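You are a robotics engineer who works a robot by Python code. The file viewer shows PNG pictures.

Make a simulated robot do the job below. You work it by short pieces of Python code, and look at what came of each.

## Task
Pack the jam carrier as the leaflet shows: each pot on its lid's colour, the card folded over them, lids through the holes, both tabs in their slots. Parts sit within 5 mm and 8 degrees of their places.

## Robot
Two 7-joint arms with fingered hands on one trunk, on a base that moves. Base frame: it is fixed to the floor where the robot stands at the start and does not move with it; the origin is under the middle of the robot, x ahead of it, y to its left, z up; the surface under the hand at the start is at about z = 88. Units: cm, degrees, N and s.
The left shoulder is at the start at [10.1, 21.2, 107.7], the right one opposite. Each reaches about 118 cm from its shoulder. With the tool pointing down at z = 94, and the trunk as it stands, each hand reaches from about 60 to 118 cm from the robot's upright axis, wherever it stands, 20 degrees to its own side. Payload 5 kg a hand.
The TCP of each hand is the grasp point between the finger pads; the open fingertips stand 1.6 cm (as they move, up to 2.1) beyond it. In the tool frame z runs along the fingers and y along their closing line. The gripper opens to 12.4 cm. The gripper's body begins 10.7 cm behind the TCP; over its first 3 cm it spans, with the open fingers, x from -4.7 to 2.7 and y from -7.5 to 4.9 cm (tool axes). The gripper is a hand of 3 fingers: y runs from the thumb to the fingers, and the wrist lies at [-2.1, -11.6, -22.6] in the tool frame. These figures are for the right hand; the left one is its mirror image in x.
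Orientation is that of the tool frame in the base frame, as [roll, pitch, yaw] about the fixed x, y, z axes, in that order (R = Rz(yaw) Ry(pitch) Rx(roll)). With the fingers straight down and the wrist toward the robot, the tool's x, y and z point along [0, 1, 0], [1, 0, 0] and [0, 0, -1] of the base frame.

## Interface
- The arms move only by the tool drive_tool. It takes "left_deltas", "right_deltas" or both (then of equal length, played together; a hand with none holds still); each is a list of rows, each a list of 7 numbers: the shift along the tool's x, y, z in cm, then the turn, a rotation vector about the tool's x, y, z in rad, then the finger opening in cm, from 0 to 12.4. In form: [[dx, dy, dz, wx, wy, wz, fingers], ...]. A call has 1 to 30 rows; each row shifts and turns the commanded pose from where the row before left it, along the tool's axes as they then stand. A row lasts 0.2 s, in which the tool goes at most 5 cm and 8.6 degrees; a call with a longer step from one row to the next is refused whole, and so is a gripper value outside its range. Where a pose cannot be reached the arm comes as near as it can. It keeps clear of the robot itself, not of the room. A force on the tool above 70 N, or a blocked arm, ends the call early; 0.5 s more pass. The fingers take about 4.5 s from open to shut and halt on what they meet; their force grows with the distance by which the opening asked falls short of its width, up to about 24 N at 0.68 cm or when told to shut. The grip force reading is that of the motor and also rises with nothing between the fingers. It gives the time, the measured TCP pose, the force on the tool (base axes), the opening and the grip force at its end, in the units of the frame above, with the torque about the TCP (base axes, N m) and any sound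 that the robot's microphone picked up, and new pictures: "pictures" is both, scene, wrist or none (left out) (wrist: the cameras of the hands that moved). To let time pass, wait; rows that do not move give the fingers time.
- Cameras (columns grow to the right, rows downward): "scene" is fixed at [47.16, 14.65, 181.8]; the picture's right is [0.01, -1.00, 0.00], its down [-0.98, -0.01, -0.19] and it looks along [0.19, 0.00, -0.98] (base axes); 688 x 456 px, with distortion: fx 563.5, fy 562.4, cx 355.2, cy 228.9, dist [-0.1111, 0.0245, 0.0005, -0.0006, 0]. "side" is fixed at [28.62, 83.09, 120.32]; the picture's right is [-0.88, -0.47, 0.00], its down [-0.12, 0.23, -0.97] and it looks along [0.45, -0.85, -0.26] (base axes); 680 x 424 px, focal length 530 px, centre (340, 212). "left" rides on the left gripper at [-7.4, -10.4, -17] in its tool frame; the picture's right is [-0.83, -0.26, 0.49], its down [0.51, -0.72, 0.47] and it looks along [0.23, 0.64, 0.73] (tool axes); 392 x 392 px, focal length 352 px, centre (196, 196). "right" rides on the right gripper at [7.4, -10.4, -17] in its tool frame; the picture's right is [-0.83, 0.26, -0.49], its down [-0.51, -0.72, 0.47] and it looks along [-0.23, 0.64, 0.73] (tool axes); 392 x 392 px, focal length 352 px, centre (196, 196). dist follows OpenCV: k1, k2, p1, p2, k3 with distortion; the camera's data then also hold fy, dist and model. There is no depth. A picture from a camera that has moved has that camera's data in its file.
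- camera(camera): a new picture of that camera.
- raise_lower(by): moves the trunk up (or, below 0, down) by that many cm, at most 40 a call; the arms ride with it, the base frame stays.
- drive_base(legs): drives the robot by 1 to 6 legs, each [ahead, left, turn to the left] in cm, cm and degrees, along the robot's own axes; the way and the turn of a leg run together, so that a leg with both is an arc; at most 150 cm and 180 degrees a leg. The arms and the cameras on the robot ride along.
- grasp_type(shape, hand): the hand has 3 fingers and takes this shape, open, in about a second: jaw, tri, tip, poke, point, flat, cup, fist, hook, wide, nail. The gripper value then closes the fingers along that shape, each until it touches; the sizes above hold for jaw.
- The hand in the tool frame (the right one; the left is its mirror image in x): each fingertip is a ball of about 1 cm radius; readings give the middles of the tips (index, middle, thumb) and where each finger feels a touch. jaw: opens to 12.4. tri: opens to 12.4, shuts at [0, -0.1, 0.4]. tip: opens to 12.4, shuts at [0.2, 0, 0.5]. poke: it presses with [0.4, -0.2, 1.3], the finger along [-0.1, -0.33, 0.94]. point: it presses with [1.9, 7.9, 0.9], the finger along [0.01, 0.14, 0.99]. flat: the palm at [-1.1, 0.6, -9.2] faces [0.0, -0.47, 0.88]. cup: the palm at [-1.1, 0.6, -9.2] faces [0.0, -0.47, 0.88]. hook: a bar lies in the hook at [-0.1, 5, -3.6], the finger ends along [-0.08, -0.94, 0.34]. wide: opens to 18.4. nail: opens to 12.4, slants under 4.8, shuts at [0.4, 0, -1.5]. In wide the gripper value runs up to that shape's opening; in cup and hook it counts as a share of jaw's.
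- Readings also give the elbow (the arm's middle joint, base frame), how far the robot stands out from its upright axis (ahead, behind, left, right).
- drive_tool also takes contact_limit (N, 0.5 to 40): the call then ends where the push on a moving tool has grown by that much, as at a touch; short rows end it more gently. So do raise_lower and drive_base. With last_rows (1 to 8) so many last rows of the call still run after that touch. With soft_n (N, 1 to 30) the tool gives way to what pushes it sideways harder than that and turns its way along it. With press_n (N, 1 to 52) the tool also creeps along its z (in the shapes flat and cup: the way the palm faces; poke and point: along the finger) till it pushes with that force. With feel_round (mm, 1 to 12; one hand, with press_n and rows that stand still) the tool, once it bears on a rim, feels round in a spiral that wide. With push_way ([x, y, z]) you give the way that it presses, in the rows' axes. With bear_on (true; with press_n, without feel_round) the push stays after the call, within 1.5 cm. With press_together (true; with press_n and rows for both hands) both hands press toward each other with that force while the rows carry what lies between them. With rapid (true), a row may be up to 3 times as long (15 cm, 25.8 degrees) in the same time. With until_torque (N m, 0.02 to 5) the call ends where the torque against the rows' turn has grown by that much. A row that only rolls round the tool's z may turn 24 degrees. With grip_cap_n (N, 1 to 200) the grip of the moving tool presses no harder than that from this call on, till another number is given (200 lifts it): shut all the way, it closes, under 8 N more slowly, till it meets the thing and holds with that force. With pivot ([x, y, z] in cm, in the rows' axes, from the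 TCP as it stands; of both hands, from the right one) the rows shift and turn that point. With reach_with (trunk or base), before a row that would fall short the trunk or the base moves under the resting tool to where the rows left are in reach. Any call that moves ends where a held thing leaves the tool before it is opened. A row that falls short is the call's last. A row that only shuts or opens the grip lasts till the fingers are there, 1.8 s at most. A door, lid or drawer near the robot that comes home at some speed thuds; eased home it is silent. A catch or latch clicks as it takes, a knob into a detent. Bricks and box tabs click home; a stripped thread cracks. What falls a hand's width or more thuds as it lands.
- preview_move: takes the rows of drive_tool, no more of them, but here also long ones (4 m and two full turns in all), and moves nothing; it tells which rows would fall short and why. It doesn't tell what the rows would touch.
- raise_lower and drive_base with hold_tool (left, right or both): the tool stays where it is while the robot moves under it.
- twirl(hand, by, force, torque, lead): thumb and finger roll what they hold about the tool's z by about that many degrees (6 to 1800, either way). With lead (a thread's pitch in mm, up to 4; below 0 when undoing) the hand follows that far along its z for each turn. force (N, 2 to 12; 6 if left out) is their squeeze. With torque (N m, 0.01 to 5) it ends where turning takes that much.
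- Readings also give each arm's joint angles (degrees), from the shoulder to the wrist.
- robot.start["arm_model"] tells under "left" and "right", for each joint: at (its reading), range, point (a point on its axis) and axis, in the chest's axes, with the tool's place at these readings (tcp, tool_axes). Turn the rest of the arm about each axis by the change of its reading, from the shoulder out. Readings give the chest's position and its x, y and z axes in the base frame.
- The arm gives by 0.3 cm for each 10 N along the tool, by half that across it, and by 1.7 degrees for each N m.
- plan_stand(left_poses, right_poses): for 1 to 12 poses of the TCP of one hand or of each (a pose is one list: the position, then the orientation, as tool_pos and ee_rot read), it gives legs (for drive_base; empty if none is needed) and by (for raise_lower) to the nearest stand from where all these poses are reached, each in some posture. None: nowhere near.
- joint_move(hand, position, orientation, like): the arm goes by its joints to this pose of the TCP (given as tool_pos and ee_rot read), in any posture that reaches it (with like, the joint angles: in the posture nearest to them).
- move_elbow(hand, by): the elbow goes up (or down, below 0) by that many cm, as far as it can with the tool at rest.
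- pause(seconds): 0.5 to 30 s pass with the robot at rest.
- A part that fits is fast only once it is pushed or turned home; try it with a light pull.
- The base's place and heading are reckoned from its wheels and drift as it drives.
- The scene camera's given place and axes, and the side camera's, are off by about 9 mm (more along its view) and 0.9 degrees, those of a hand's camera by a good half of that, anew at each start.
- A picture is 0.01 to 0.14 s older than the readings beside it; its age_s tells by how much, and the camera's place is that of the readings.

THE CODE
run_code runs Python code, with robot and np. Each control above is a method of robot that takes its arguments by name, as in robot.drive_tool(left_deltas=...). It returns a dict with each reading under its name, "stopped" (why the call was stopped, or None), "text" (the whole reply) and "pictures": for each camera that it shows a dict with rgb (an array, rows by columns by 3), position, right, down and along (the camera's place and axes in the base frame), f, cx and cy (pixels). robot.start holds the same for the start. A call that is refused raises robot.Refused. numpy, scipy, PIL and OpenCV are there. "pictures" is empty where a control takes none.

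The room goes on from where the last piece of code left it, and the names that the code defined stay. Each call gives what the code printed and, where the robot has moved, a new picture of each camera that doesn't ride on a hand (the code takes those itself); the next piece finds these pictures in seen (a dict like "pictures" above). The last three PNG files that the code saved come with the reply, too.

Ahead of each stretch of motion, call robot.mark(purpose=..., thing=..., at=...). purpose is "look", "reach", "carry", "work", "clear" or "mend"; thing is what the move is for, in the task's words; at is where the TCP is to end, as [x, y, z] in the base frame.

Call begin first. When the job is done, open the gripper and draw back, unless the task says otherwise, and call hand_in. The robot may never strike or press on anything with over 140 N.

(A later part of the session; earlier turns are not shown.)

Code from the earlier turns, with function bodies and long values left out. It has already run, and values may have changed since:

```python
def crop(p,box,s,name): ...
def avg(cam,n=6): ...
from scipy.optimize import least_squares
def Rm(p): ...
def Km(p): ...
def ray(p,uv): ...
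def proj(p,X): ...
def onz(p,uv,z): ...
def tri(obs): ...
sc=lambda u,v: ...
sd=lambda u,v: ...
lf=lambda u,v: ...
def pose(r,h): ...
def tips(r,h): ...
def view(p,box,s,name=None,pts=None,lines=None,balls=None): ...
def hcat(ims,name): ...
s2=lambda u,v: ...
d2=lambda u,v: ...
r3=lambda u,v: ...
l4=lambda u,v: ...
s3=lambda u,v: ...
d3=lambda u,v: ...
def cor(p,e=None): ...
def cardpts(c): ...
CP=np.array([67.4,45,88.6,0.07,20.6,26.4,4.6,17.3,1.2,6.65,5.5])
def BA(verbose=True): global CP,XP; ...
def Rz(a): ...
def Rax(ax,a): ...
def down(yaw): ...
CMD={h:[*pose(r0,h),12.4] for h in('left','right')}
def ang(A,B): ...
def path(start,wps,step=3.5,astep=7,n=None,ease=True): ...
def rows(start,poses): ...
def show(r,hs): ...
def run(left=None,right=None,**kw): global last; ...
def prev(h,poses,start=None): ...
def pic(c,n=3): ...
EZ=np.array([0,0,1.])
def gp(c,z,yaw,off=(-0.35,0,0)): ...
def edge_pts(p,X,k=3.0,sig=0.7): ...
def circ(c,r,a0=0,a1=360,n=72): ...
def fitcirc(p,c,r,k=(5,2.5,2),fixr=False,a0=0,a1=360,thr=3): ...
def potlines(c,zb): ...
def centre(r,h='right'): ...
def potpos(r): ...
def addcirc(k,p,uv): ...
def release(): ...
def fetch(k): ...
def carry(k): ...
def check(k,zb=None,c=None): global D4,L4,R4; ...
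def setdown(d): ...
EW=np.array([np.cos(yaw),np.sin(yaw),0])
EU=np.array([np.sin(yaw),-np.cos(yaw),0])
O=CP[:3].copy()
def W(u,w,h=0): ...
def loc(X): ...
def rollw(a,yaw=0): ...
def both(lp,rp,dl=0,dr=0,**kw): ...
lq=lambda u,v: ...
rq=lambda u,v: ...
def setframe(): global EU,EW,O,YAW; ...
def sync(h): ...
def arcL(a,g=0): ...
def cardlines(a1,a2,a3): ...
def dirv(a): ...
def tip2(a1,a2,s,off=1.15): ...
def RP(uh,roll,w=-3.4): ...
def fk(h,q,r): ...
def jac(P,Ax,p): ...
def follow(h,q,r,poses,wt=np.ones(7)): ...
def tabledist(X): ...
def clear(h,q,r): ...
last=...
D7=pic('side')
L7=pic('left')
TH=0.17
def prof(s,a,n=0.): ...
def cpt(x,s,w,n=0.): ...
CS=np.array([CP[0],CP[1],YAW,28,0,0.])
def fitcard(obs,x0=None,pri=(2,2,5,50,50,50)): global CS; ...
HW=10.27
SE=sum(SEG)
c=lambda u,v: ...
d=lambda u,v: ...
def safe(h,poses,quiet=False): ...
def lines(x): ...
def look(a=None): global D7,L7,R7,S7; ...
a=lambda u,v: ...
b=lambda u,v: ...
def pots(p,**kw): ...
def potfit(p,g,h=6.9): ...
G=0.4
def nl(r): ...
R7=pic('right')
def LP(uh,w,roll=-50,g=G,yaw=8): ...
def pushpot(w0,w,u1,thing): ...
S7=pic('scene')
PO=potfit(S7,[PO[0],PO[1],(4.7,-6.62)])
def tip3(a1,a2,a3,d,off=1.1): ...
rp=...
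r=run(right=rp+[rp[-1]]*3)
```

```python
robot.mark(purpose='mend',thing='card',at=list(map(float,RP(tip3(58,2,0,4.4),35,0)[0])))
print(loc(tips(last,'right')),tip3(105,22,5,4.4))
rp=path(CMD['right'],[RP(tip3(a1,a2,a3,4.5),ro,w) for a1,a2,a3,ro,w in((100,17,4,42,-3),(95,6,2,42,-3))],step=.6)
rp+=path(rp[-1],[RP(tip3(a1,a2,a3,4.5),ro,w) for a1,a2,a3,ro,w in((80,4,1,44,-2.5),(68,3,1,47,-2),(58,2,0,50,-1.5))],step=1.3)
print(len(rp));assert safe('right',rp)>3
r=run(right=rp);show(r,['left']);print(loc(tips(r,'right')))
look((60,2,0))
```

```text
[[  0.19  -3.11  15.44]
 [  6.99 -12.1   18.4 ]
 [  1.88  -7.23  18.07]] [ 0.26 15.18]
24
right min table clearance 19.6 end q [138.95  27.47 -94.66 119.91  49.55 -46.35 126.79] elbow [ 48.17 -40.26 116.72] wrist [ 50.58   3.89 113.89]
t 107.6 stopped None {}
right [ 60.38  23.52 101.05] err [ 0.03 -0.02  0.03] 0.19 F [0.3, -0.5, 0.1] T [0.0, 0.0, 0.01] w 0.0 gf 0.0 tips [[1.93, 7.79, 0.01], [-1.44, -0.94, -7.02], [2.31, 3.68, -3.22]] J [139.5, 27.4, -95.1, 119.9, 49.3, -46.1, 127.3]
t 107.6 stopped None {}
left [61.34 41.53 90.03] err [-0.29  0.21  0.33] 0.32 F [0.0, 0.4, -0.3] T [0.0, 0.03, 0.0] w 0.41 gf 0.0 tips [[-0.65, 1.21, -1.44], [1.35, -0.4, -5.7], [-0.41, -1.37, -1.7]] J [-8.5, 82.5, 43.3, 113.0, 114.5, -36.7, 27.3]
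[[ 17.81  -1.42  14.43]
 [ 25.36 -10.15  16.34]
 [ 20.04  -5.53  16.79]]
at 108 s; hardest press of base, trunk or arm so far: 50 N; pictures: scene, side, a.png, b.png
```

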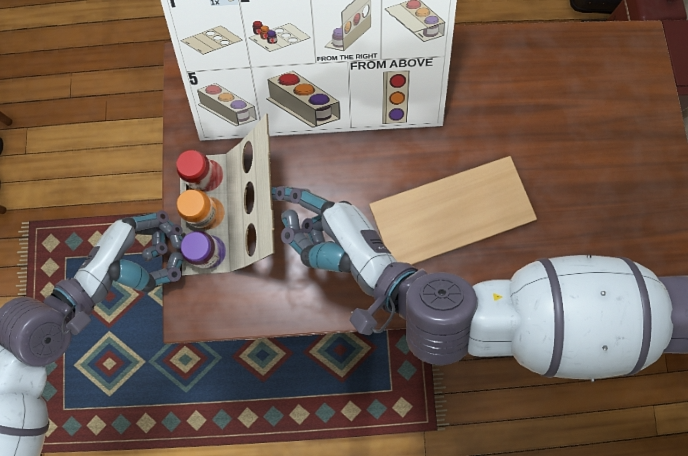

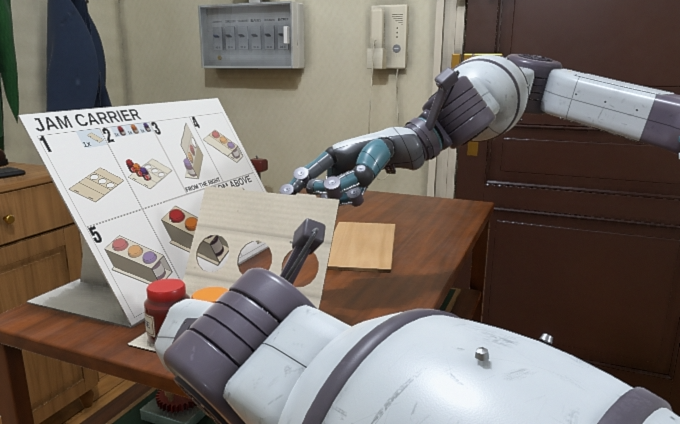

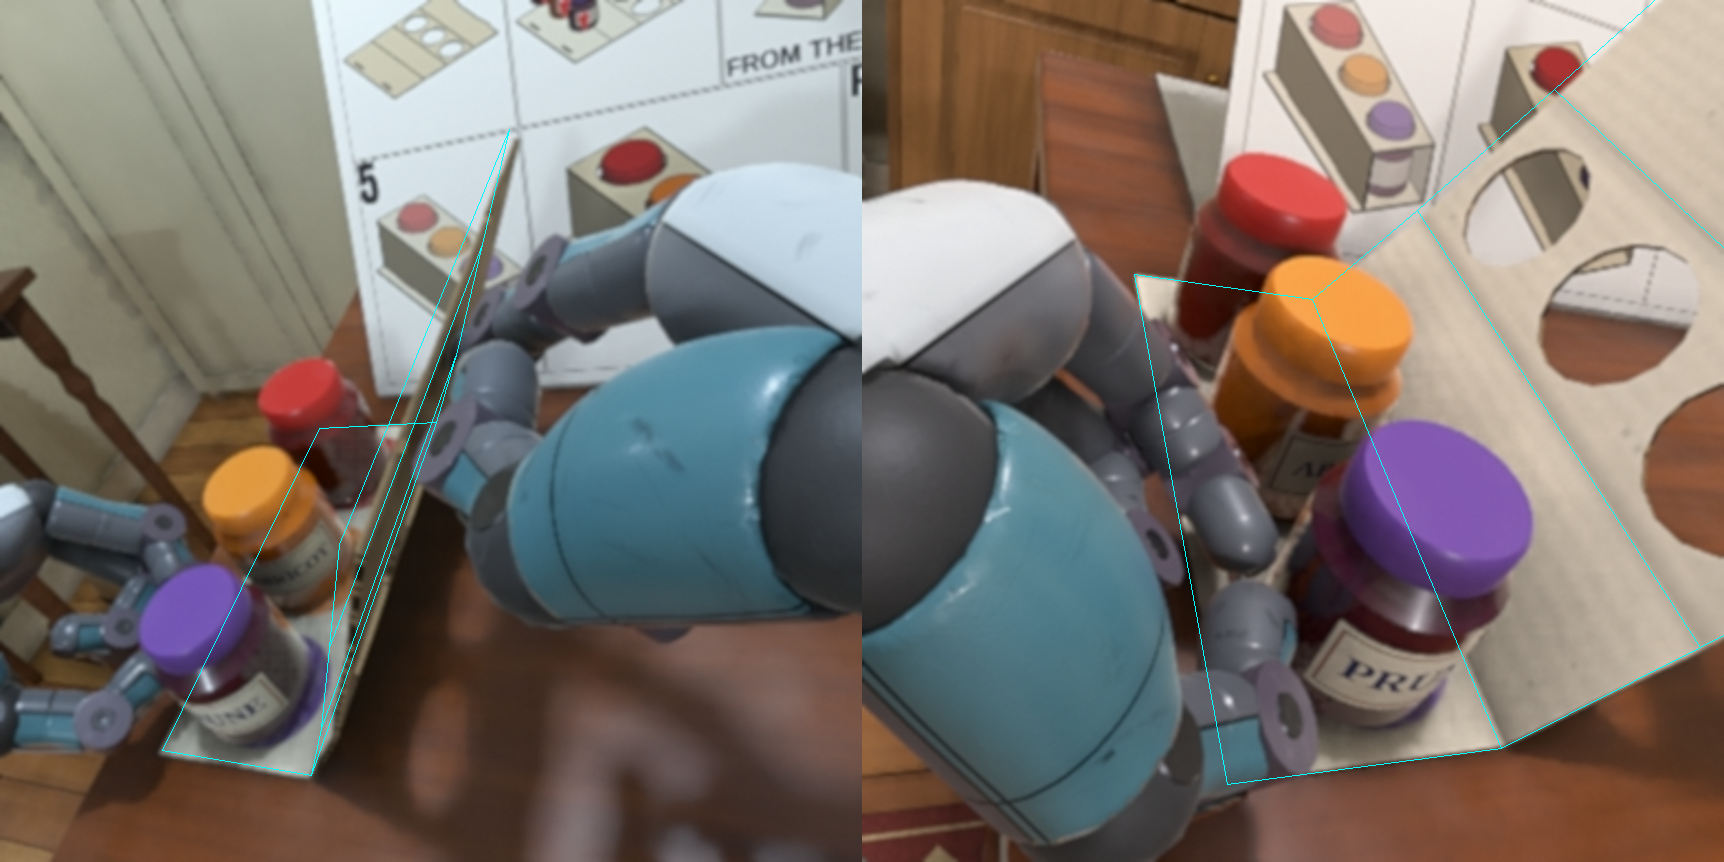

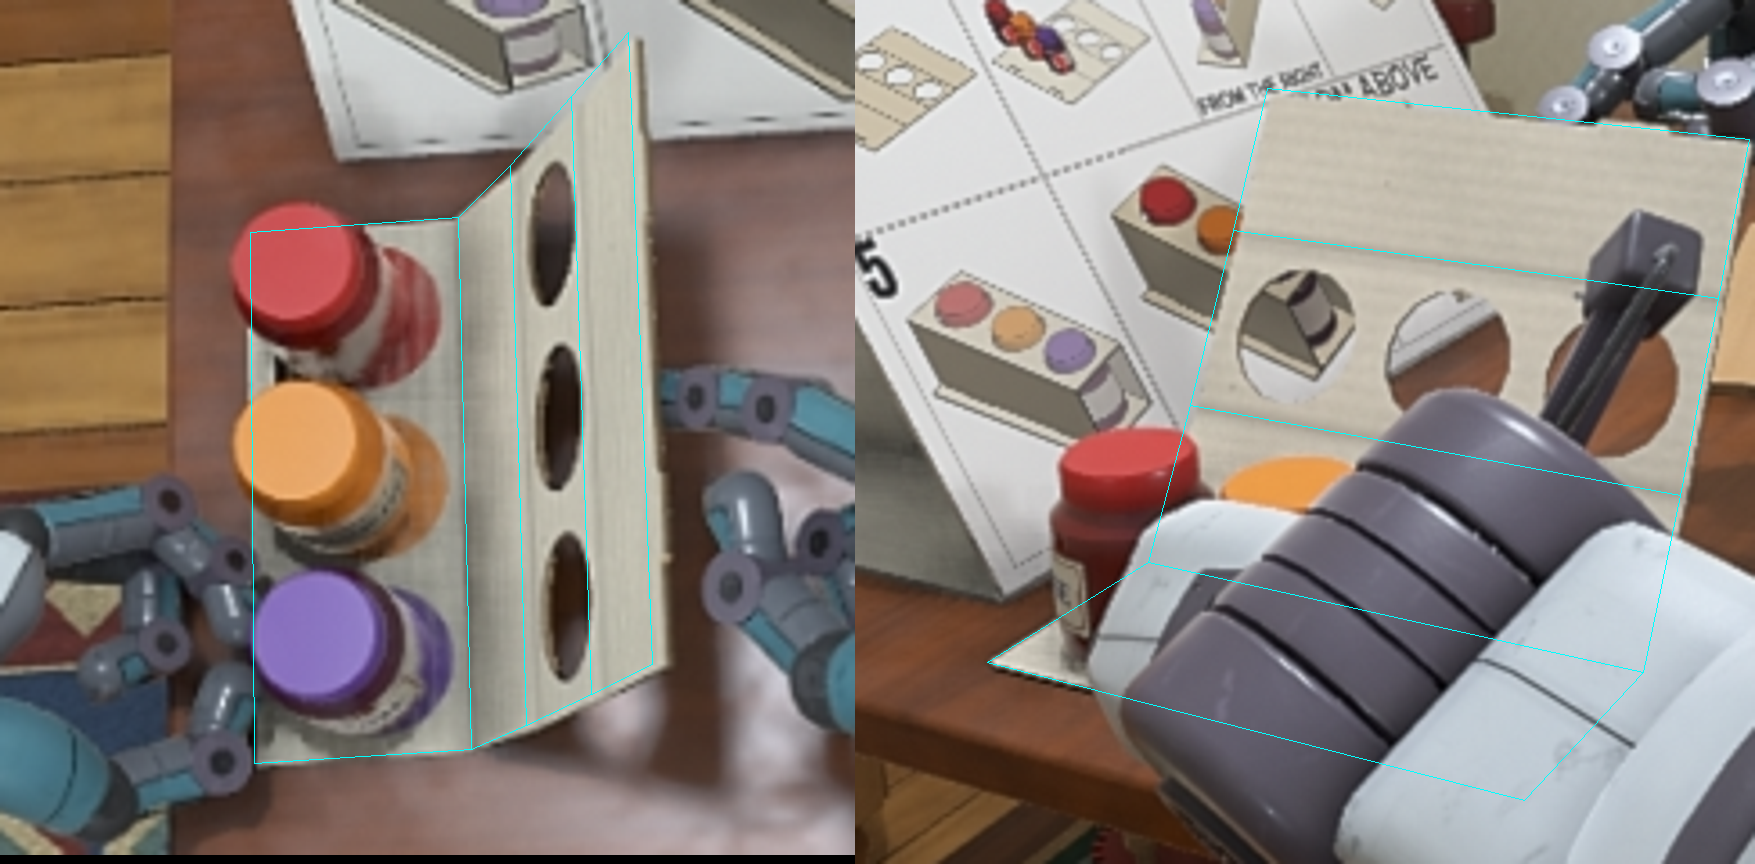

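```python
def basefit(p,segs,x0=None,k=(2.5,1.5)):
    """edge fit of the base's pose; segs: lists of (u,w) polylines on its top face"""
    x=np.array(CS[:3] if x0 is None else x0,float)
    def Wx(x,uw):
        y=np.radians(x[2]);return np.c_[x[0]+uw[:,0]*np.sin(y)+uw[:,1]*np.cos(y),x[1]-uw[:,0]*np.cos(y)+uw[:,1]*np.sin(y),np.full(len(uw),CP[2])]
    for kk in k:
        dat=[]
        for s in segs:
            uv,g=edge_pts(p,Wx(x,s),kk);X=onz(cor(p),uv,CP[2]);t=np.gradient(Wx(x,s),axis=0);n=np.c_[t[:,1],-t[:,0]];n/=np.linalg.norm(n,axis=1,keepdims=True);ok=g>4;dat.append((s[ok],X[ok],n[ok]))
        f=lambda x:np.concatenate([((Wx(x,s)-X)[:,:2]*n).sum(1) for s,X,n in dat])
        so=least_squares(f,x,loss='cauchy',f_scale=.05);x=so.x
    print('base',x,np.median(np.abs(so.fun)),len(so.fun));CS[:3]=x;CP[0],CP[1],CP[3]=x[0],x[1],np.radians(x[2]);setframe()
seg=lambda a_,b_,n=20:np.linspace(a_,b_,n)
arc=lambda w:np.array([4.64,w])+2.8*np.array([dirv(t) for t in np.linspace(-55,55,20)])
basefit(S7,[seg((4.8,HW),(7.8,HW)),seg((1.2,-HW),(7.6,-HW)),arc(6.62),arc(0),arc(-6.62),seg((0,2.5),(0,5.5),10)])
PO=potfit(S7,[(3.45,6.6),(3.45,-.1),(3.95,-6.8)])
print(nl(last))
view(cor(S7),(135,135,245,285),6,'a.png',balls=tips(last,'left'),lines=[circ(W(*q,6.9),2.17) for q in PO]+lines(CS)[:4])
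```

```text
base [67.56 43.37  6.03] 0.018534735944224934 108
[3.63 6.7 ] 2.13 0.017
[3.61 0.14] 2.14 0.015
[ 4.11 -6.73] 2.14 0.018
[ 0.3  -6.44  3.23]
at 108 s; hardest press of base, trunk or arm so far: 50 N; pictures: a.png
```

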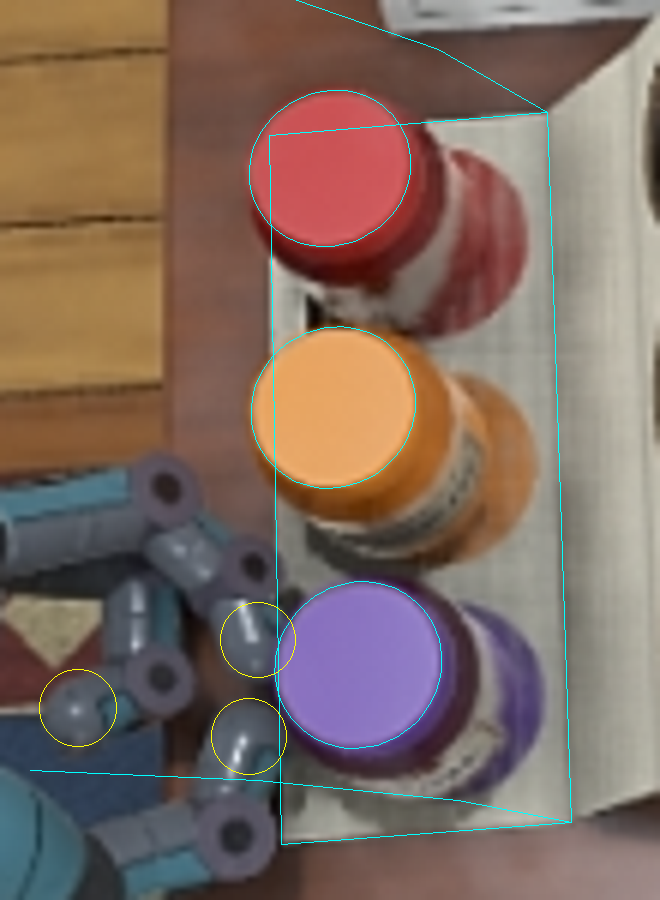

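```python
robot.mark(purpose='mend',thing='purple pot',at=list(map(float,LP((.97,3.1),-6.6,yaw=4)[0])))
r=run(left=[LP((.35,3.1),-6.68,yaw=3),LP((.55,3.1),-6.72,yaw=5),LP((.78,3.1),-6.68,yaw=5),LP((.97,3.1),-6.62,yaw=5)]);print(nl(r))
def pushpot(w0,wa,wb,u1,thing,yw=4):
    robot.mark(purpose='mend',thing=thing,at=list(map(float,LP((u1,3.1),wb,yaw=yw)[0])))
    us_=(-.3,0,.3,.55,.78,u1)
    lp=path(CMD['left'],[LP((-1.1,3.1),w0+.1*(wa-w0),yaw=yw),LP((-1.5,3.1),(w0+wa)/2,yaw=yw),LP((-1.3,3.1),wa-.1*(wa-w0),yaw=yw),LP((-.6,3.1),wa,yaw=yw)],step=1.4)+[LP((u,3.1),w,yaw=yw) for u,w in zip(us_,np.linspace(wa,wb,6))]
    assert safe('left',lp)>3
    r=run(left=lp);print(nl(r));return r
r=pushpot(-6.62,.2,.03,.95,'orange pot',2)
r=pushpot(0,6.72,6.6,.93,'red pot',2.5)
S7=pic('scene');PO=potfit(S7,[(4.65,6.6),(4.65,0),(4.65,-6.62)])
view(cor(S7),(135,135,245,285),6,'a.png',balls=tips(r,'left'),lines=[circ(W(*q,6.9),2.17) for q in PO]+lines(CS)[2:4])
```

```text
t 108.9 stopped None {'left_touch': [[-1.09, 0.64, -0.44], None, [-1.09, -0.55, -0.6]]}
left [61.36 40.75 90.02] err [-0.33  0.15  0.32] 0.12 F [-0.2, 0.4, -0.2] T [0.0, 0.02, 0.0] w 0.39 gf 0.0 tips [[-0.65, 1.21, -1.44], [1.35, -0.4, -5.7], [-0.41, -1.37, -1.7]] J [-9.8, 81.7, 44.8, 116.0, 105.9, -34.5, 37.4]
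[ 1.08 -6.56  3.22]
left min table clearance 13.8 end q [ -9.7   94.77  37.53 105.21 127.62 -27.74  19.72] elbow [ 11.73  68.56 109.76] wrist [ 54.18  58.16 102.56]
t 112.1 stopped None {'left_touch': [[-1.08, 0.76, -0.37], None, None]}
left [67.93 41.39 89.73] err [-0.32  0.08  0.03] 0.27 F [-0.7, 1.0, -0.2] T [0.01, -0.01, -0.01] w 0.47 gf 0.1 tips [[-0.6, 1.34, -1.4], [1.35, -0.4, -5.7], [-0.41, -1.37, -1.7]] J [-8.4, 94.2, 36.7, 105.4, 126.6, -28.4, 20.6]
[1.13 0.09 2.94]
left min table clearance 13.9 end q [-17.47 104.52  40.39  95.62 144.87 -25.05   7.05] elbow [ 18.46  66.77 113.72] wrist [ 60.57  58.74 102.56]
t 115.2 stopped None {'left_touch': [[-1.0, 0.64, -0.39], None, None]}
left [74.53 42.29 89.97] err [-0.26  0.27  0.27] 0.23 F [0.0, 0.7, 0.2] T [-0.02, 0.0, -0.02] w 0.5 gf 0.1 tips [[-0.6, 1.34, -1.4], [1.35, -0.4, -5.7], [-0.41, -1.37, -1.7]] J [-16.6, 104.1, 40.0, 95.8, 143.7, -25.5, 8.0]
[0.93 6.74 3.17]
[4.57 6.62] 2.15 0.016
[ 4.66 -0.04] 2.14 0.016
[ 4.71 -6.65] 2.17 0.014
at 115 s; hardest press of base, trunk or arm so far: 50 N; pictures: scene, side, a.png
```

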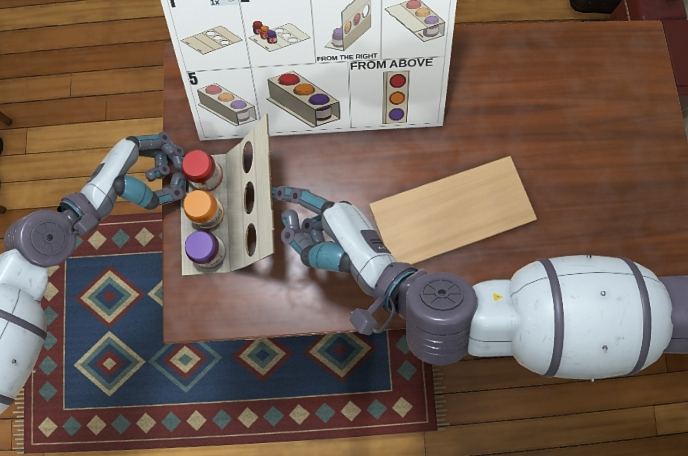

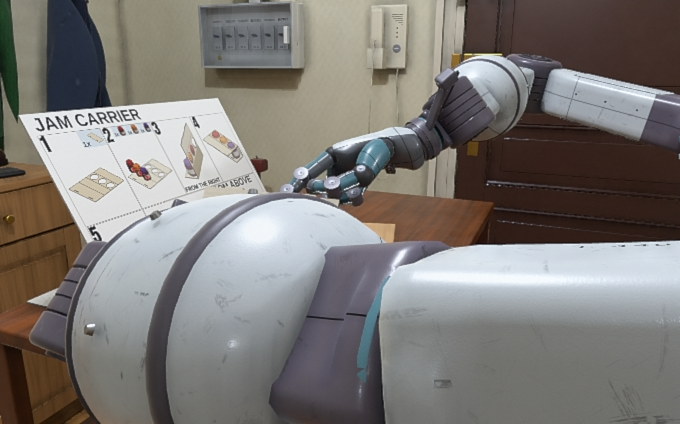

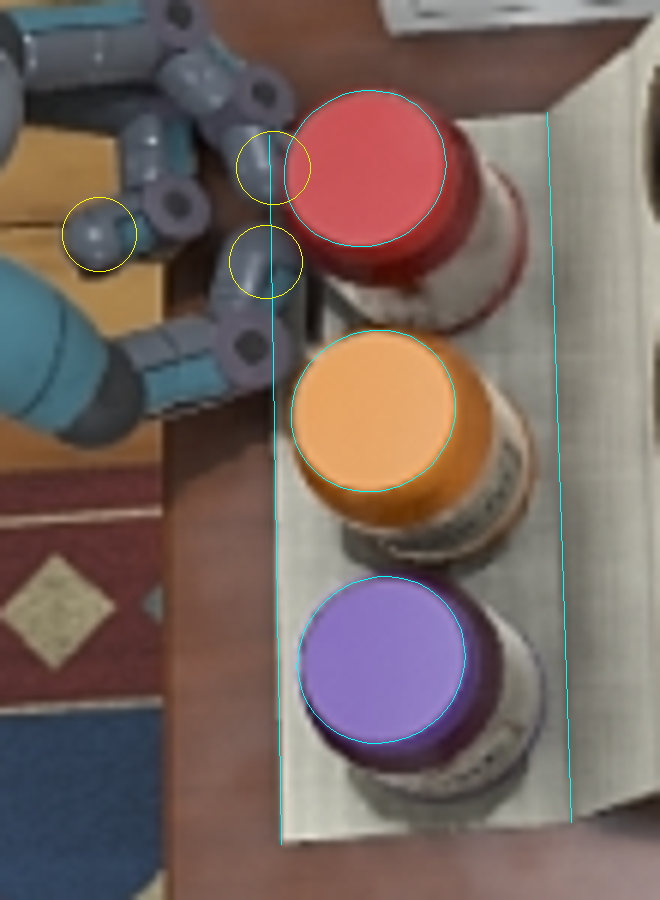

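```python
PTL=np.array([-1.9,7.8,0.]);EL=np.array([-.3,.15,.25])
def QLf(roll,pitch=8): return rollw(roll)@Rax([1,0,0],-pitch)
print(loc(O+QLf(0)[:,2]))
def LQ(uh,roll,w=0.,pitch=8):
    Q=QLf(roll,pitch);return [W(uh[0],w,uh[1])-Q@PTL-EL,Q,12.4]
e0=prof(SE,(85,3,1),TH/2);print(e0)
tg=LQ(e0+[0,3.3],-15);tg[2]=G
mid=LQ((-1,16),-32,7);mid[2]=G
lp=path(CMD['left'],[LP((-1.2,3.8),6.4,yaw=2.5),LP((-2,8),5,yaw=2.5),mid,tg],step=2.2,astep=6)
rp=path(CMD['right'],[RP(tip3(70,3,0,2.5),53,-1.5),RP(tip3(85,3,0,.8),56,-1.5)],step=1.0)
print(len(lp),len(rp));assert safe('left',lp)>3 and safe('right',rp)>3
robot.mark(purpose='reach',thing='card',at=list(map(float,LQ(e0+[0,.87],-15)[0])))
r=both(lp,rp,dr=3)
assert not r['stopped']
r=robot.grasp_type(shape='point',hand='left');last=r;CMD['left'][2]=12.4;show(r,['left','right']);print(loc(tips(r,'left')),loc(tips(r,'right')),r['left_elbow'])
look((85,3,0))
```

```text
[-0.    0.14 -0.99]
[ 8.92 18.45]
16 10
left min table clearance 14.9 end q [ 18.07 101.23  40.51 124.54  83.93 -62.46  58.93] elbow [ 11.61  67.53 117.71] wrist [ 45.64  40.93 127.53]
right min table clearance 16.2 end q [133.46  19.23 -92.48 115.58  40.1  -46.74 134.94] elbow [ 51.09 -33.75 112.9 ] wrist [ 50.1   10.5  110.97]
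t 118.7 stopped None {}
left [ 60.47  35.2  108.28] err [-0.48  0.12  0.21] 0.16 F [0.5, 0.0, -0.2] T [0.0, 0.0, -0.01] w 0.41 gf 0.0 tips [[-0.6, 1.19, -1.39], [1.35, -0.4, -5.7], [-0.41, -1.37, -1.7]] J [17.0, 100.5, 42.2, 124.7, 83.9, -63.4, 58.4]
right [ 59.52  31.46 100.12] err [-0.01 -0.03 -0.  ] 0.21 F [0.0, 0.6, -0.6] T [0.01, 0.02, -0.03] w 0.0 gf 0.0 tips [[1.93, 7.79, 0.01], [-1.44, -0.94, -7.02], [2.31, 3.68, -3.22]] J [132.9, 19.2, -91.9, 115.5, 39.9, -47.2, 134.5]
t 120.3 stopped None {}
left [ 60.47  35.25 108.26] err [-0.48  0.17  0.19] 0.23 F [-0.7, 1.3, 0.2] T [-0.01, -0.02, 0.02] w 0.02 gf 0.2 tips [[-1.94, 8.17, -0.24], [1.37, -0.82, -6.55], [-2.33, 3.91, -3.25]] J [17.0, 100.4, 42.2, 124.6, 84.0, -63.4, 58.3]
right [ 59.52  31.48 100.11] err [-0.01 -0.01 -0.01] 0.21 F [-0.1, -0.7, 0.1] T [0.01, -0.01, -0.02] w 0.0 gf 0.0 tips [[1.93, 7.79, 0.01], [-1.44, -0.94, -7.02], [2.31, 3.68, -3.22]] J [132.9, 19.2, -91.9, 115.5, 39.9, -47.2, 134.5]
[[ 8.88  0.15 21.97]
 [ 4.35 -9.61 25.94]
 [ 8.62 -4.49 24.38]] [[  9.9   -1.45  13.61]
 [ 17.6  -10.2   14.73]
 [ 12.35  -5.57  15.72]] [11.44, 67.56, 117.27]
at 120 s; hardest press of base, trunk or arm so far: 50 N; pictures: scene, side, a.png, b.png
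```

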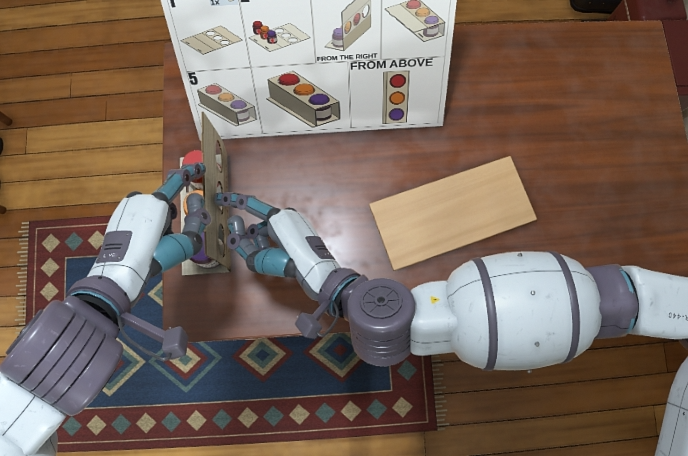

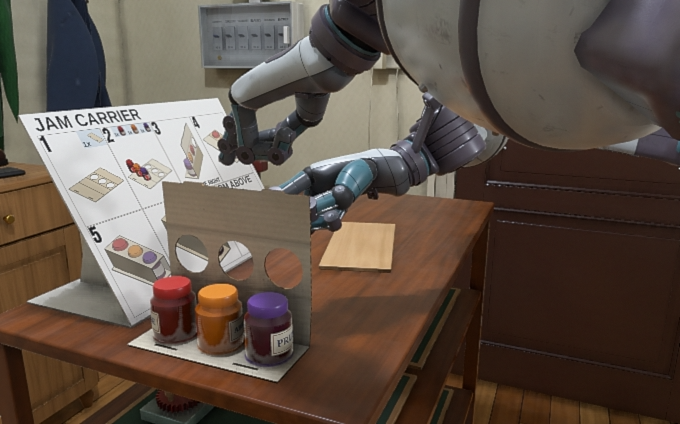

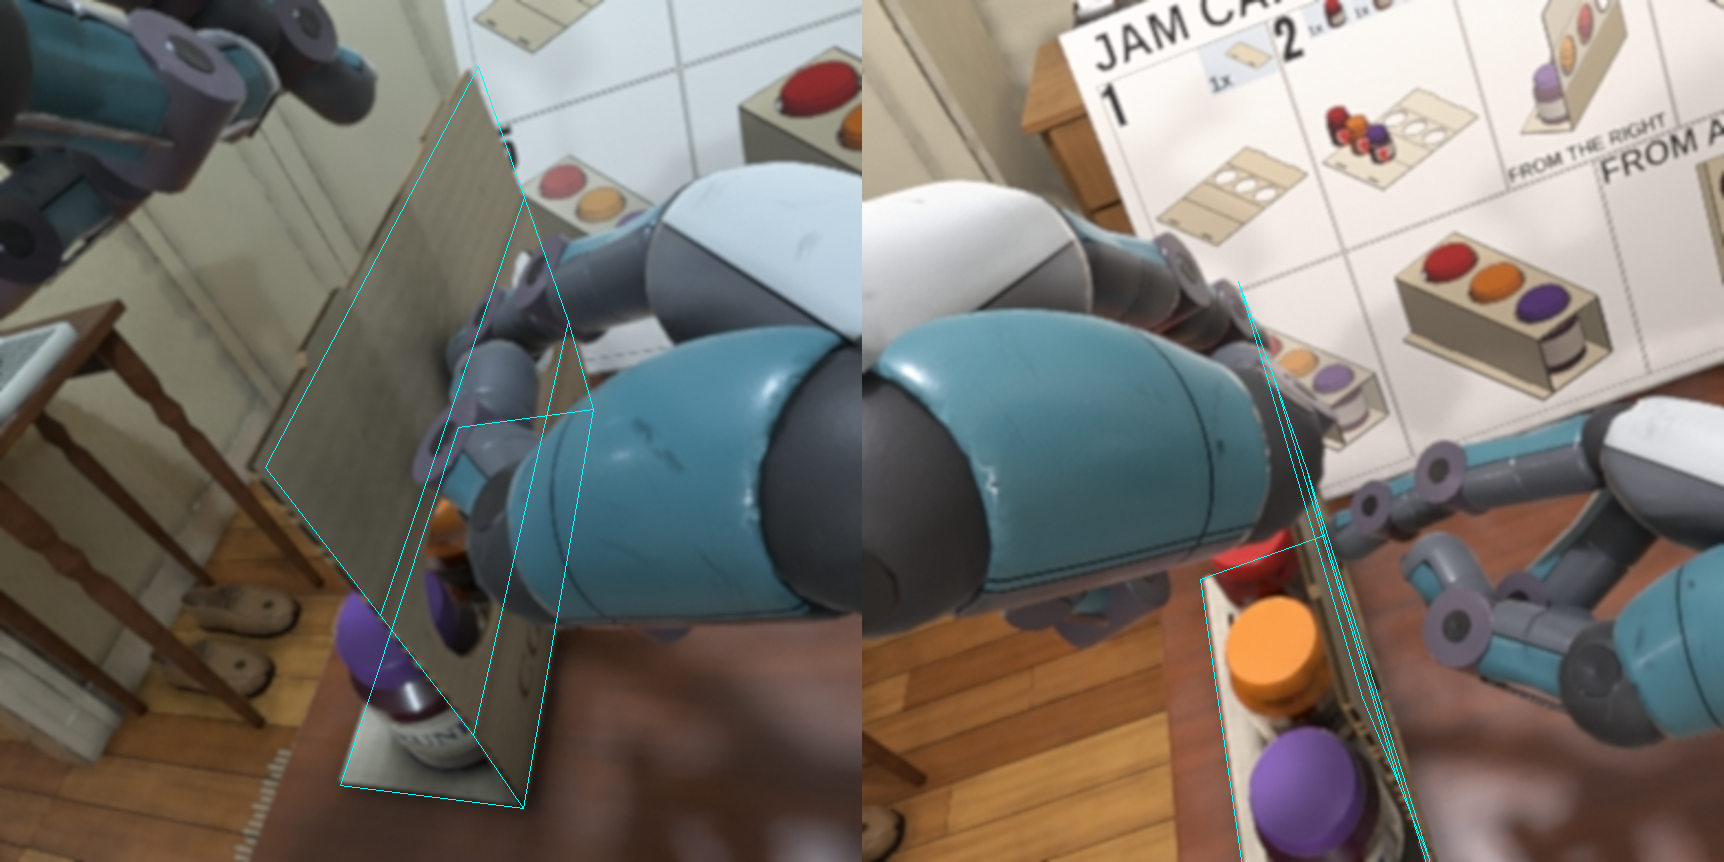

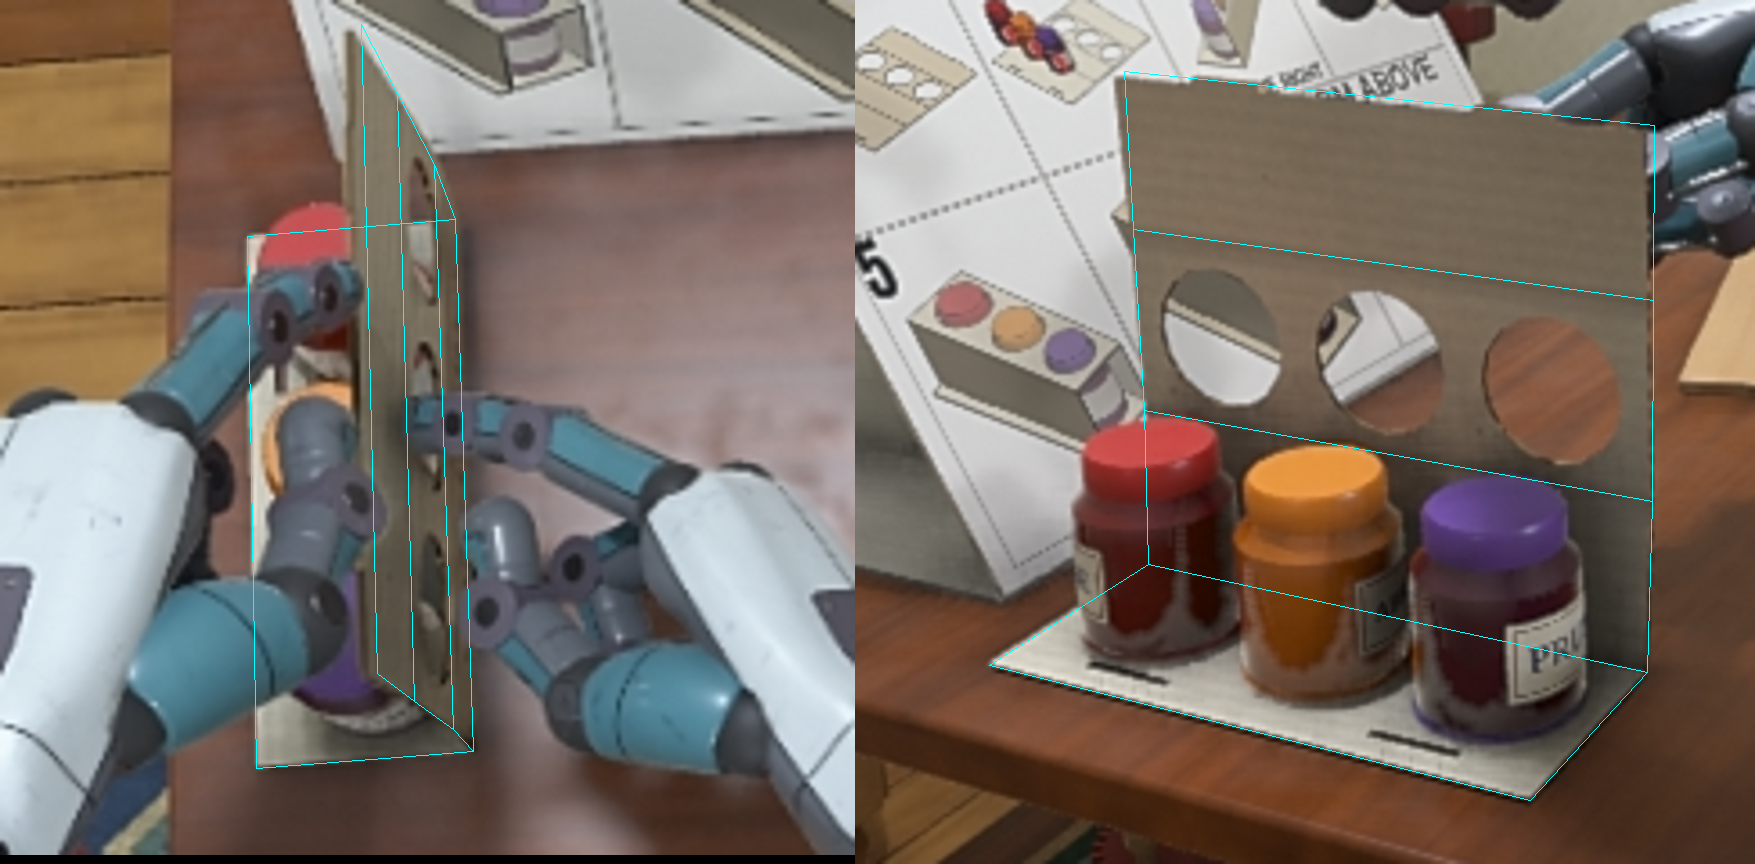

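```python
fitcard([(S7,a(348,31),(SE,HW,TH/2)),(S7,a(363,674),(SE,-HW,TH/2)),(D7,b(1114,76),(SE,HW)),(D7,b(1646,129),(SE,-HW)),(D7,b(1379,362),(17.45,0)),(D7,b(1551,390),(17.45,-6.62)),(R7,c(254,468),(SE,-HW,TH/2))],x0=np.r_[CS[:3],85.5,4,.5],pri=(.02,.02,.05,5,3,.5))
print(prof(SE,CS[3:],TH/2))
t=np.r_[tips(last,'left'),tips(last,'right')]
hcat([view(cor(S7),(180,150,235,215),10,balls=t,pts=t),view(cor(D7),(205,130,275,195),10,balls=t,pts=t),view(cor(R7),(110,0,200,90),6,balls=t,pts=t)],'a.png')
```

```text
card [67.57 43.37  6.06 84.47  5.25  0.49] res [ 0.35 -1.31  0.45 -0.06  0.3  -0.52  0.39 -0.2  -0.02 -0.26 -0.17 -0.43 -0.71  0.36]
[ 8.65 18.45]
at 120 s; hardest press of base, trunk or arm so far: 50 N; pictures: a.png
```

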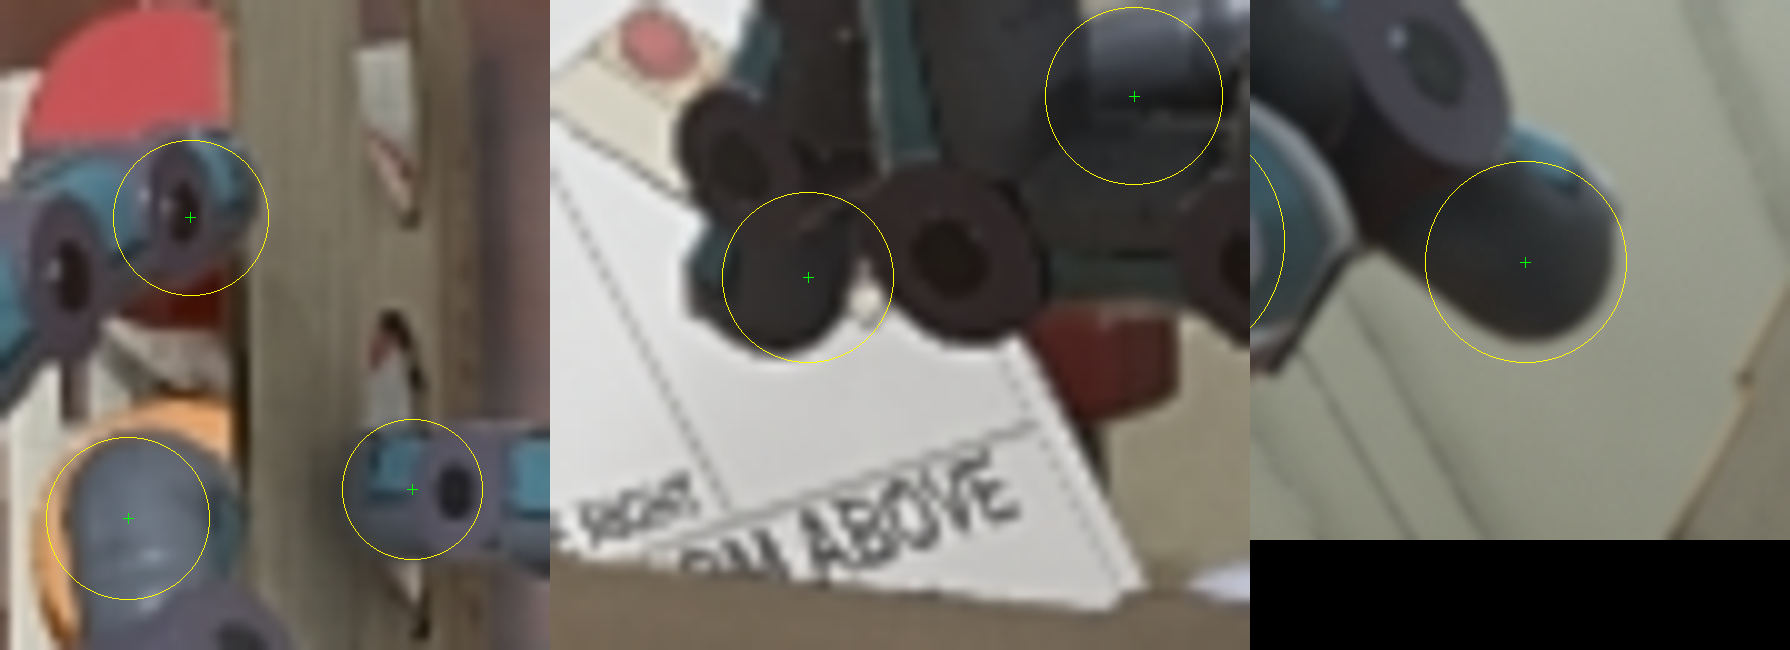

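```python
PTL=np.array([-1.94,8.17,-0.24]);EL=np.array([-.48,.17,.19])
lp=path(CMD['left'],[LQ((8.7,19.7),-15)],step=.6)+[LQ((8.7,h),-15) for h in(19.55,19.42,19.3,19.2,19.1,19.0)]
r=run(left=lp,contact_limit=3.5);print(loc(tips(r,'left')))
look(CS[3:])
```

```text
t 123.1 stopped stopped in row 11 (left hand): the force on the tool changed by as much as was asked; the commanded pose now lies on the row's line, as far along as the tool got {'left_touch': [[-1.67, 7.78, 0.72], None, None]}
left [ 60.42  35.24 105.84] err [0. 0. 0.] 0.0 F [-0.1, 0.1, 2.6] T [-0.01, -0.21, 0.0] w 0.02 gf 0.1 tips [[-1.77, 7.83, 0.03], [1.34, -0.92, -6.86], [-2.3, 3.82, -3.16]] J [16.3, 98.2, 40.7, 126.6, 80.4, -61.9, 59.3]
[[ 8.81 -0.24 19.32]
 [ 4.28 -9.9  23.78]
 [ 8.61 -4.69 21.9 ]]
at 123 s; hardest press of base, trunk or arm so far: 50 N; pictures: scene, side, a.png, b.png
```

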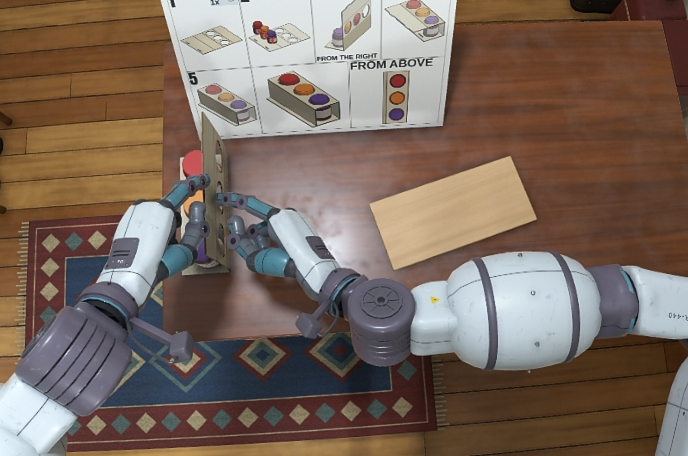

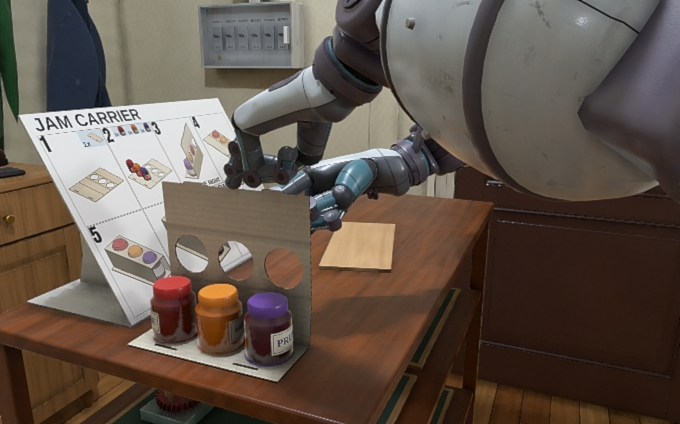

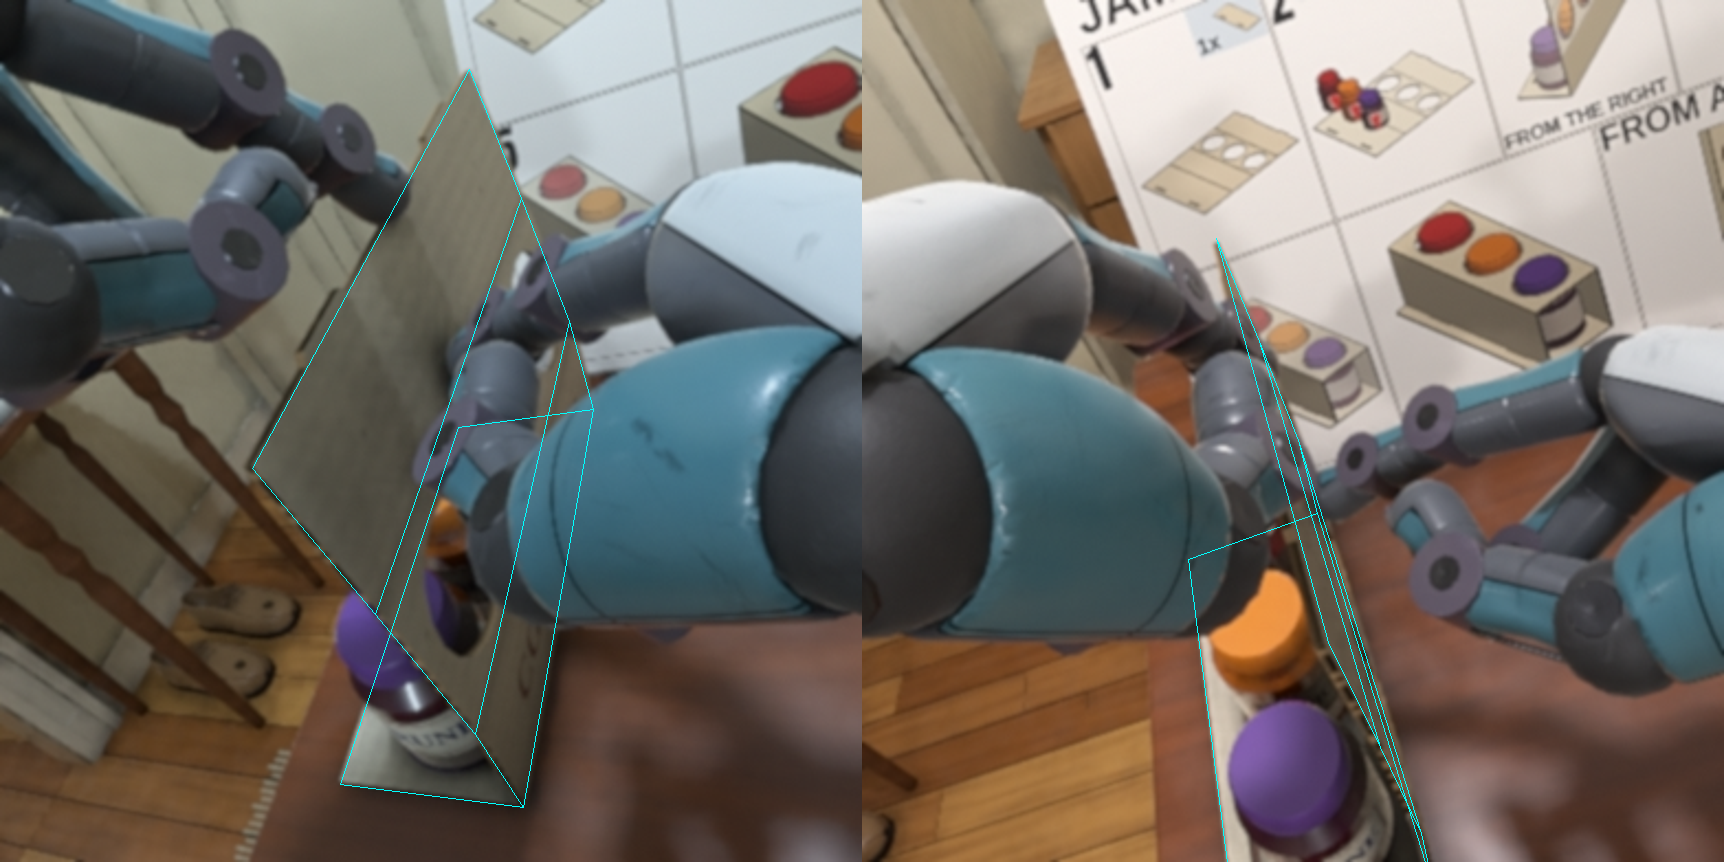

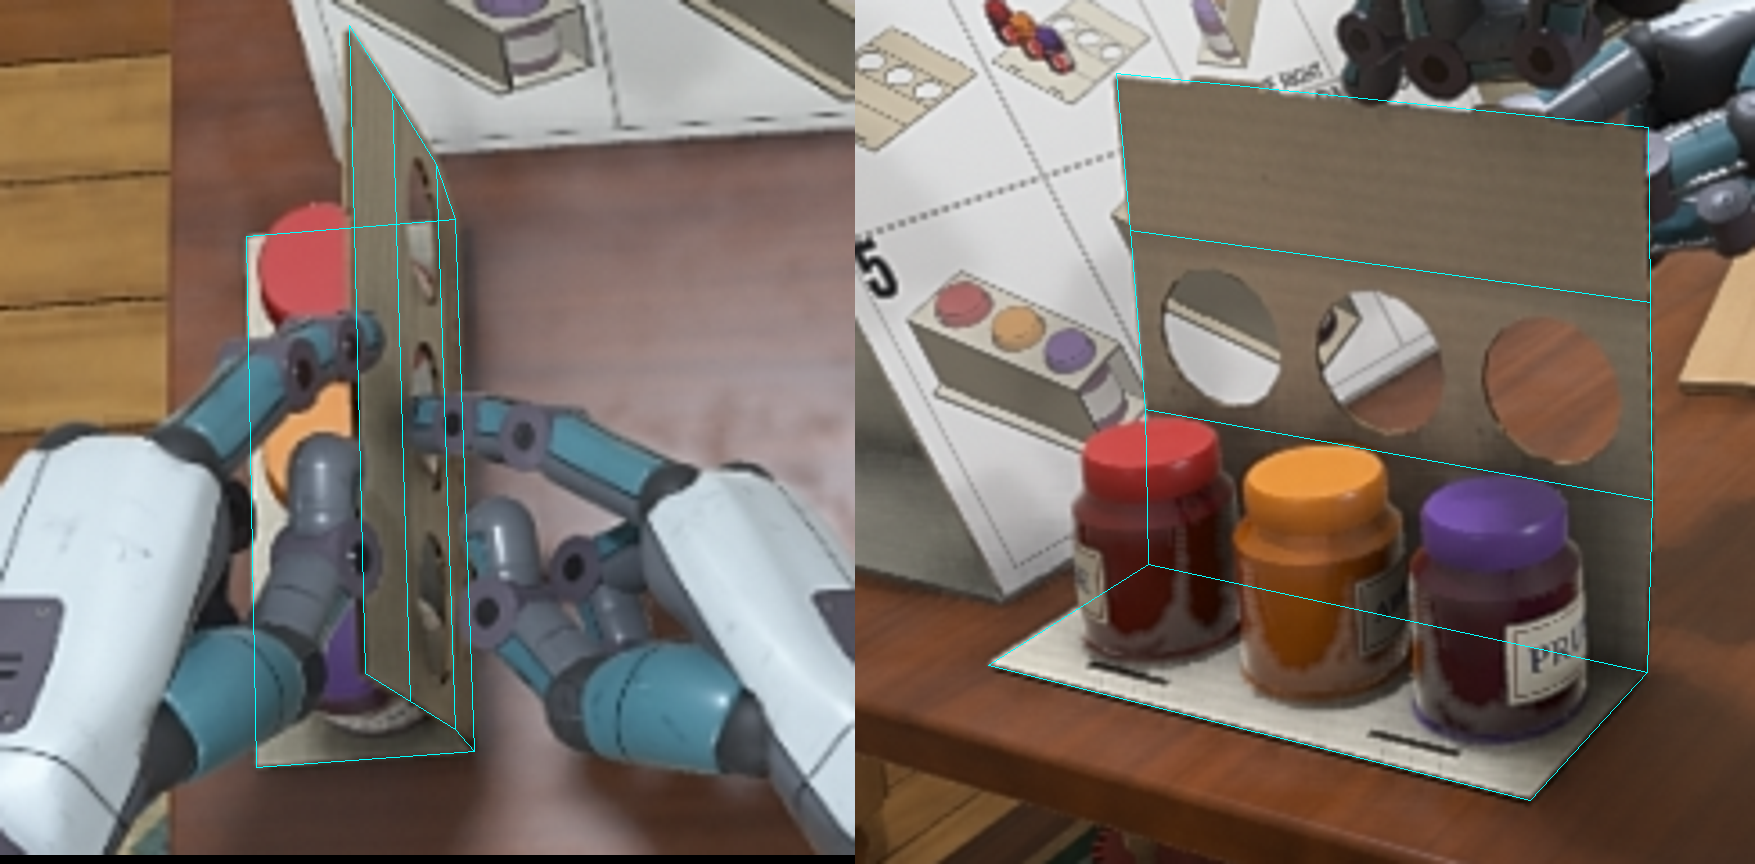

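```python
PTL=np.array([-1.82,7.83,0.0])
CMD['left'][0]=pose(last,'left')[0]-EL;CMD['left'][1]=QLf(-15)
WL=-.24
def chord(Lc,ang_,roll=-15,du=.15): return LQ(np.array([8.06,-.085])+Lc*dirv(ang_)+[du,.87],roll,WL)
def rep(r):
    F=np.array(r.get('left_mean force',r['left_force']));print('F local',F@np.array([EU,EW,EZ]).T,'tip',loc(tips(r,'left'))[0],[l for l in r['text'].split('\n') if ':' not in l or 'sound' in l or 'heard' in l])
robot.mark(purpose='work',thing='card',at=list(map(float,LQ((-4.5,6.8),-35)[0])))
lp=[chord(l,t) for l,t in((18.5,88.5),(18.42,89.2),(18.32,90),(18.2,91),(18.05,92),(17.9,93),(17.75,94),(17.6,94.6),(17.5,95))]
rp=path(CMD['right'],[RP((14.5,12.5),54,-2)],n=9)
r=both(lp+[lp[-1]]*3,rp);rep(r)
look((72,25,20))
```

```text
t 126.6 stopped None {'left_touch': [[-1.47, 7.76, 0.61], None, None]}
left [ 60.27  37.47 105.29] err [-0.38  0.29  0.67] 1.75 F [0.4, 1.1, 12.0] T [-0.06, -0.83, 0.09] w 0.02 gf 0.0 tips [[-1.93, 7.8, 0.0], [1.34, -0.92, -6.86], [-2.3, 3.82, -3.16]] J [16.9, 94.6, 40.1, 126.3, 78.9, -62.8, 56.5]
right [59.43 26.85 99.17] err [-0.11 -0.   -0.  ] 0.57 F [-0.6, -0.6, -0.2] T [0.03, 0.0, -0.01] w 0.0 gf 0.1 tips [[1.93, 7.79, 0.01], [-1.44, -0.94, -7.02], [2.31, 3.68, -3.22]] J [132.8, 24.5, -92.9, 119.1, 41.2, -46.5, 131.7]
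F local [-1.01  0.95 10.41] tip [ 6.66 -0.2  18.96] []
at 127 s; hardest press of base, trunk or arm so far: 50 N; pictures: scene, side, a.png, b.png
```

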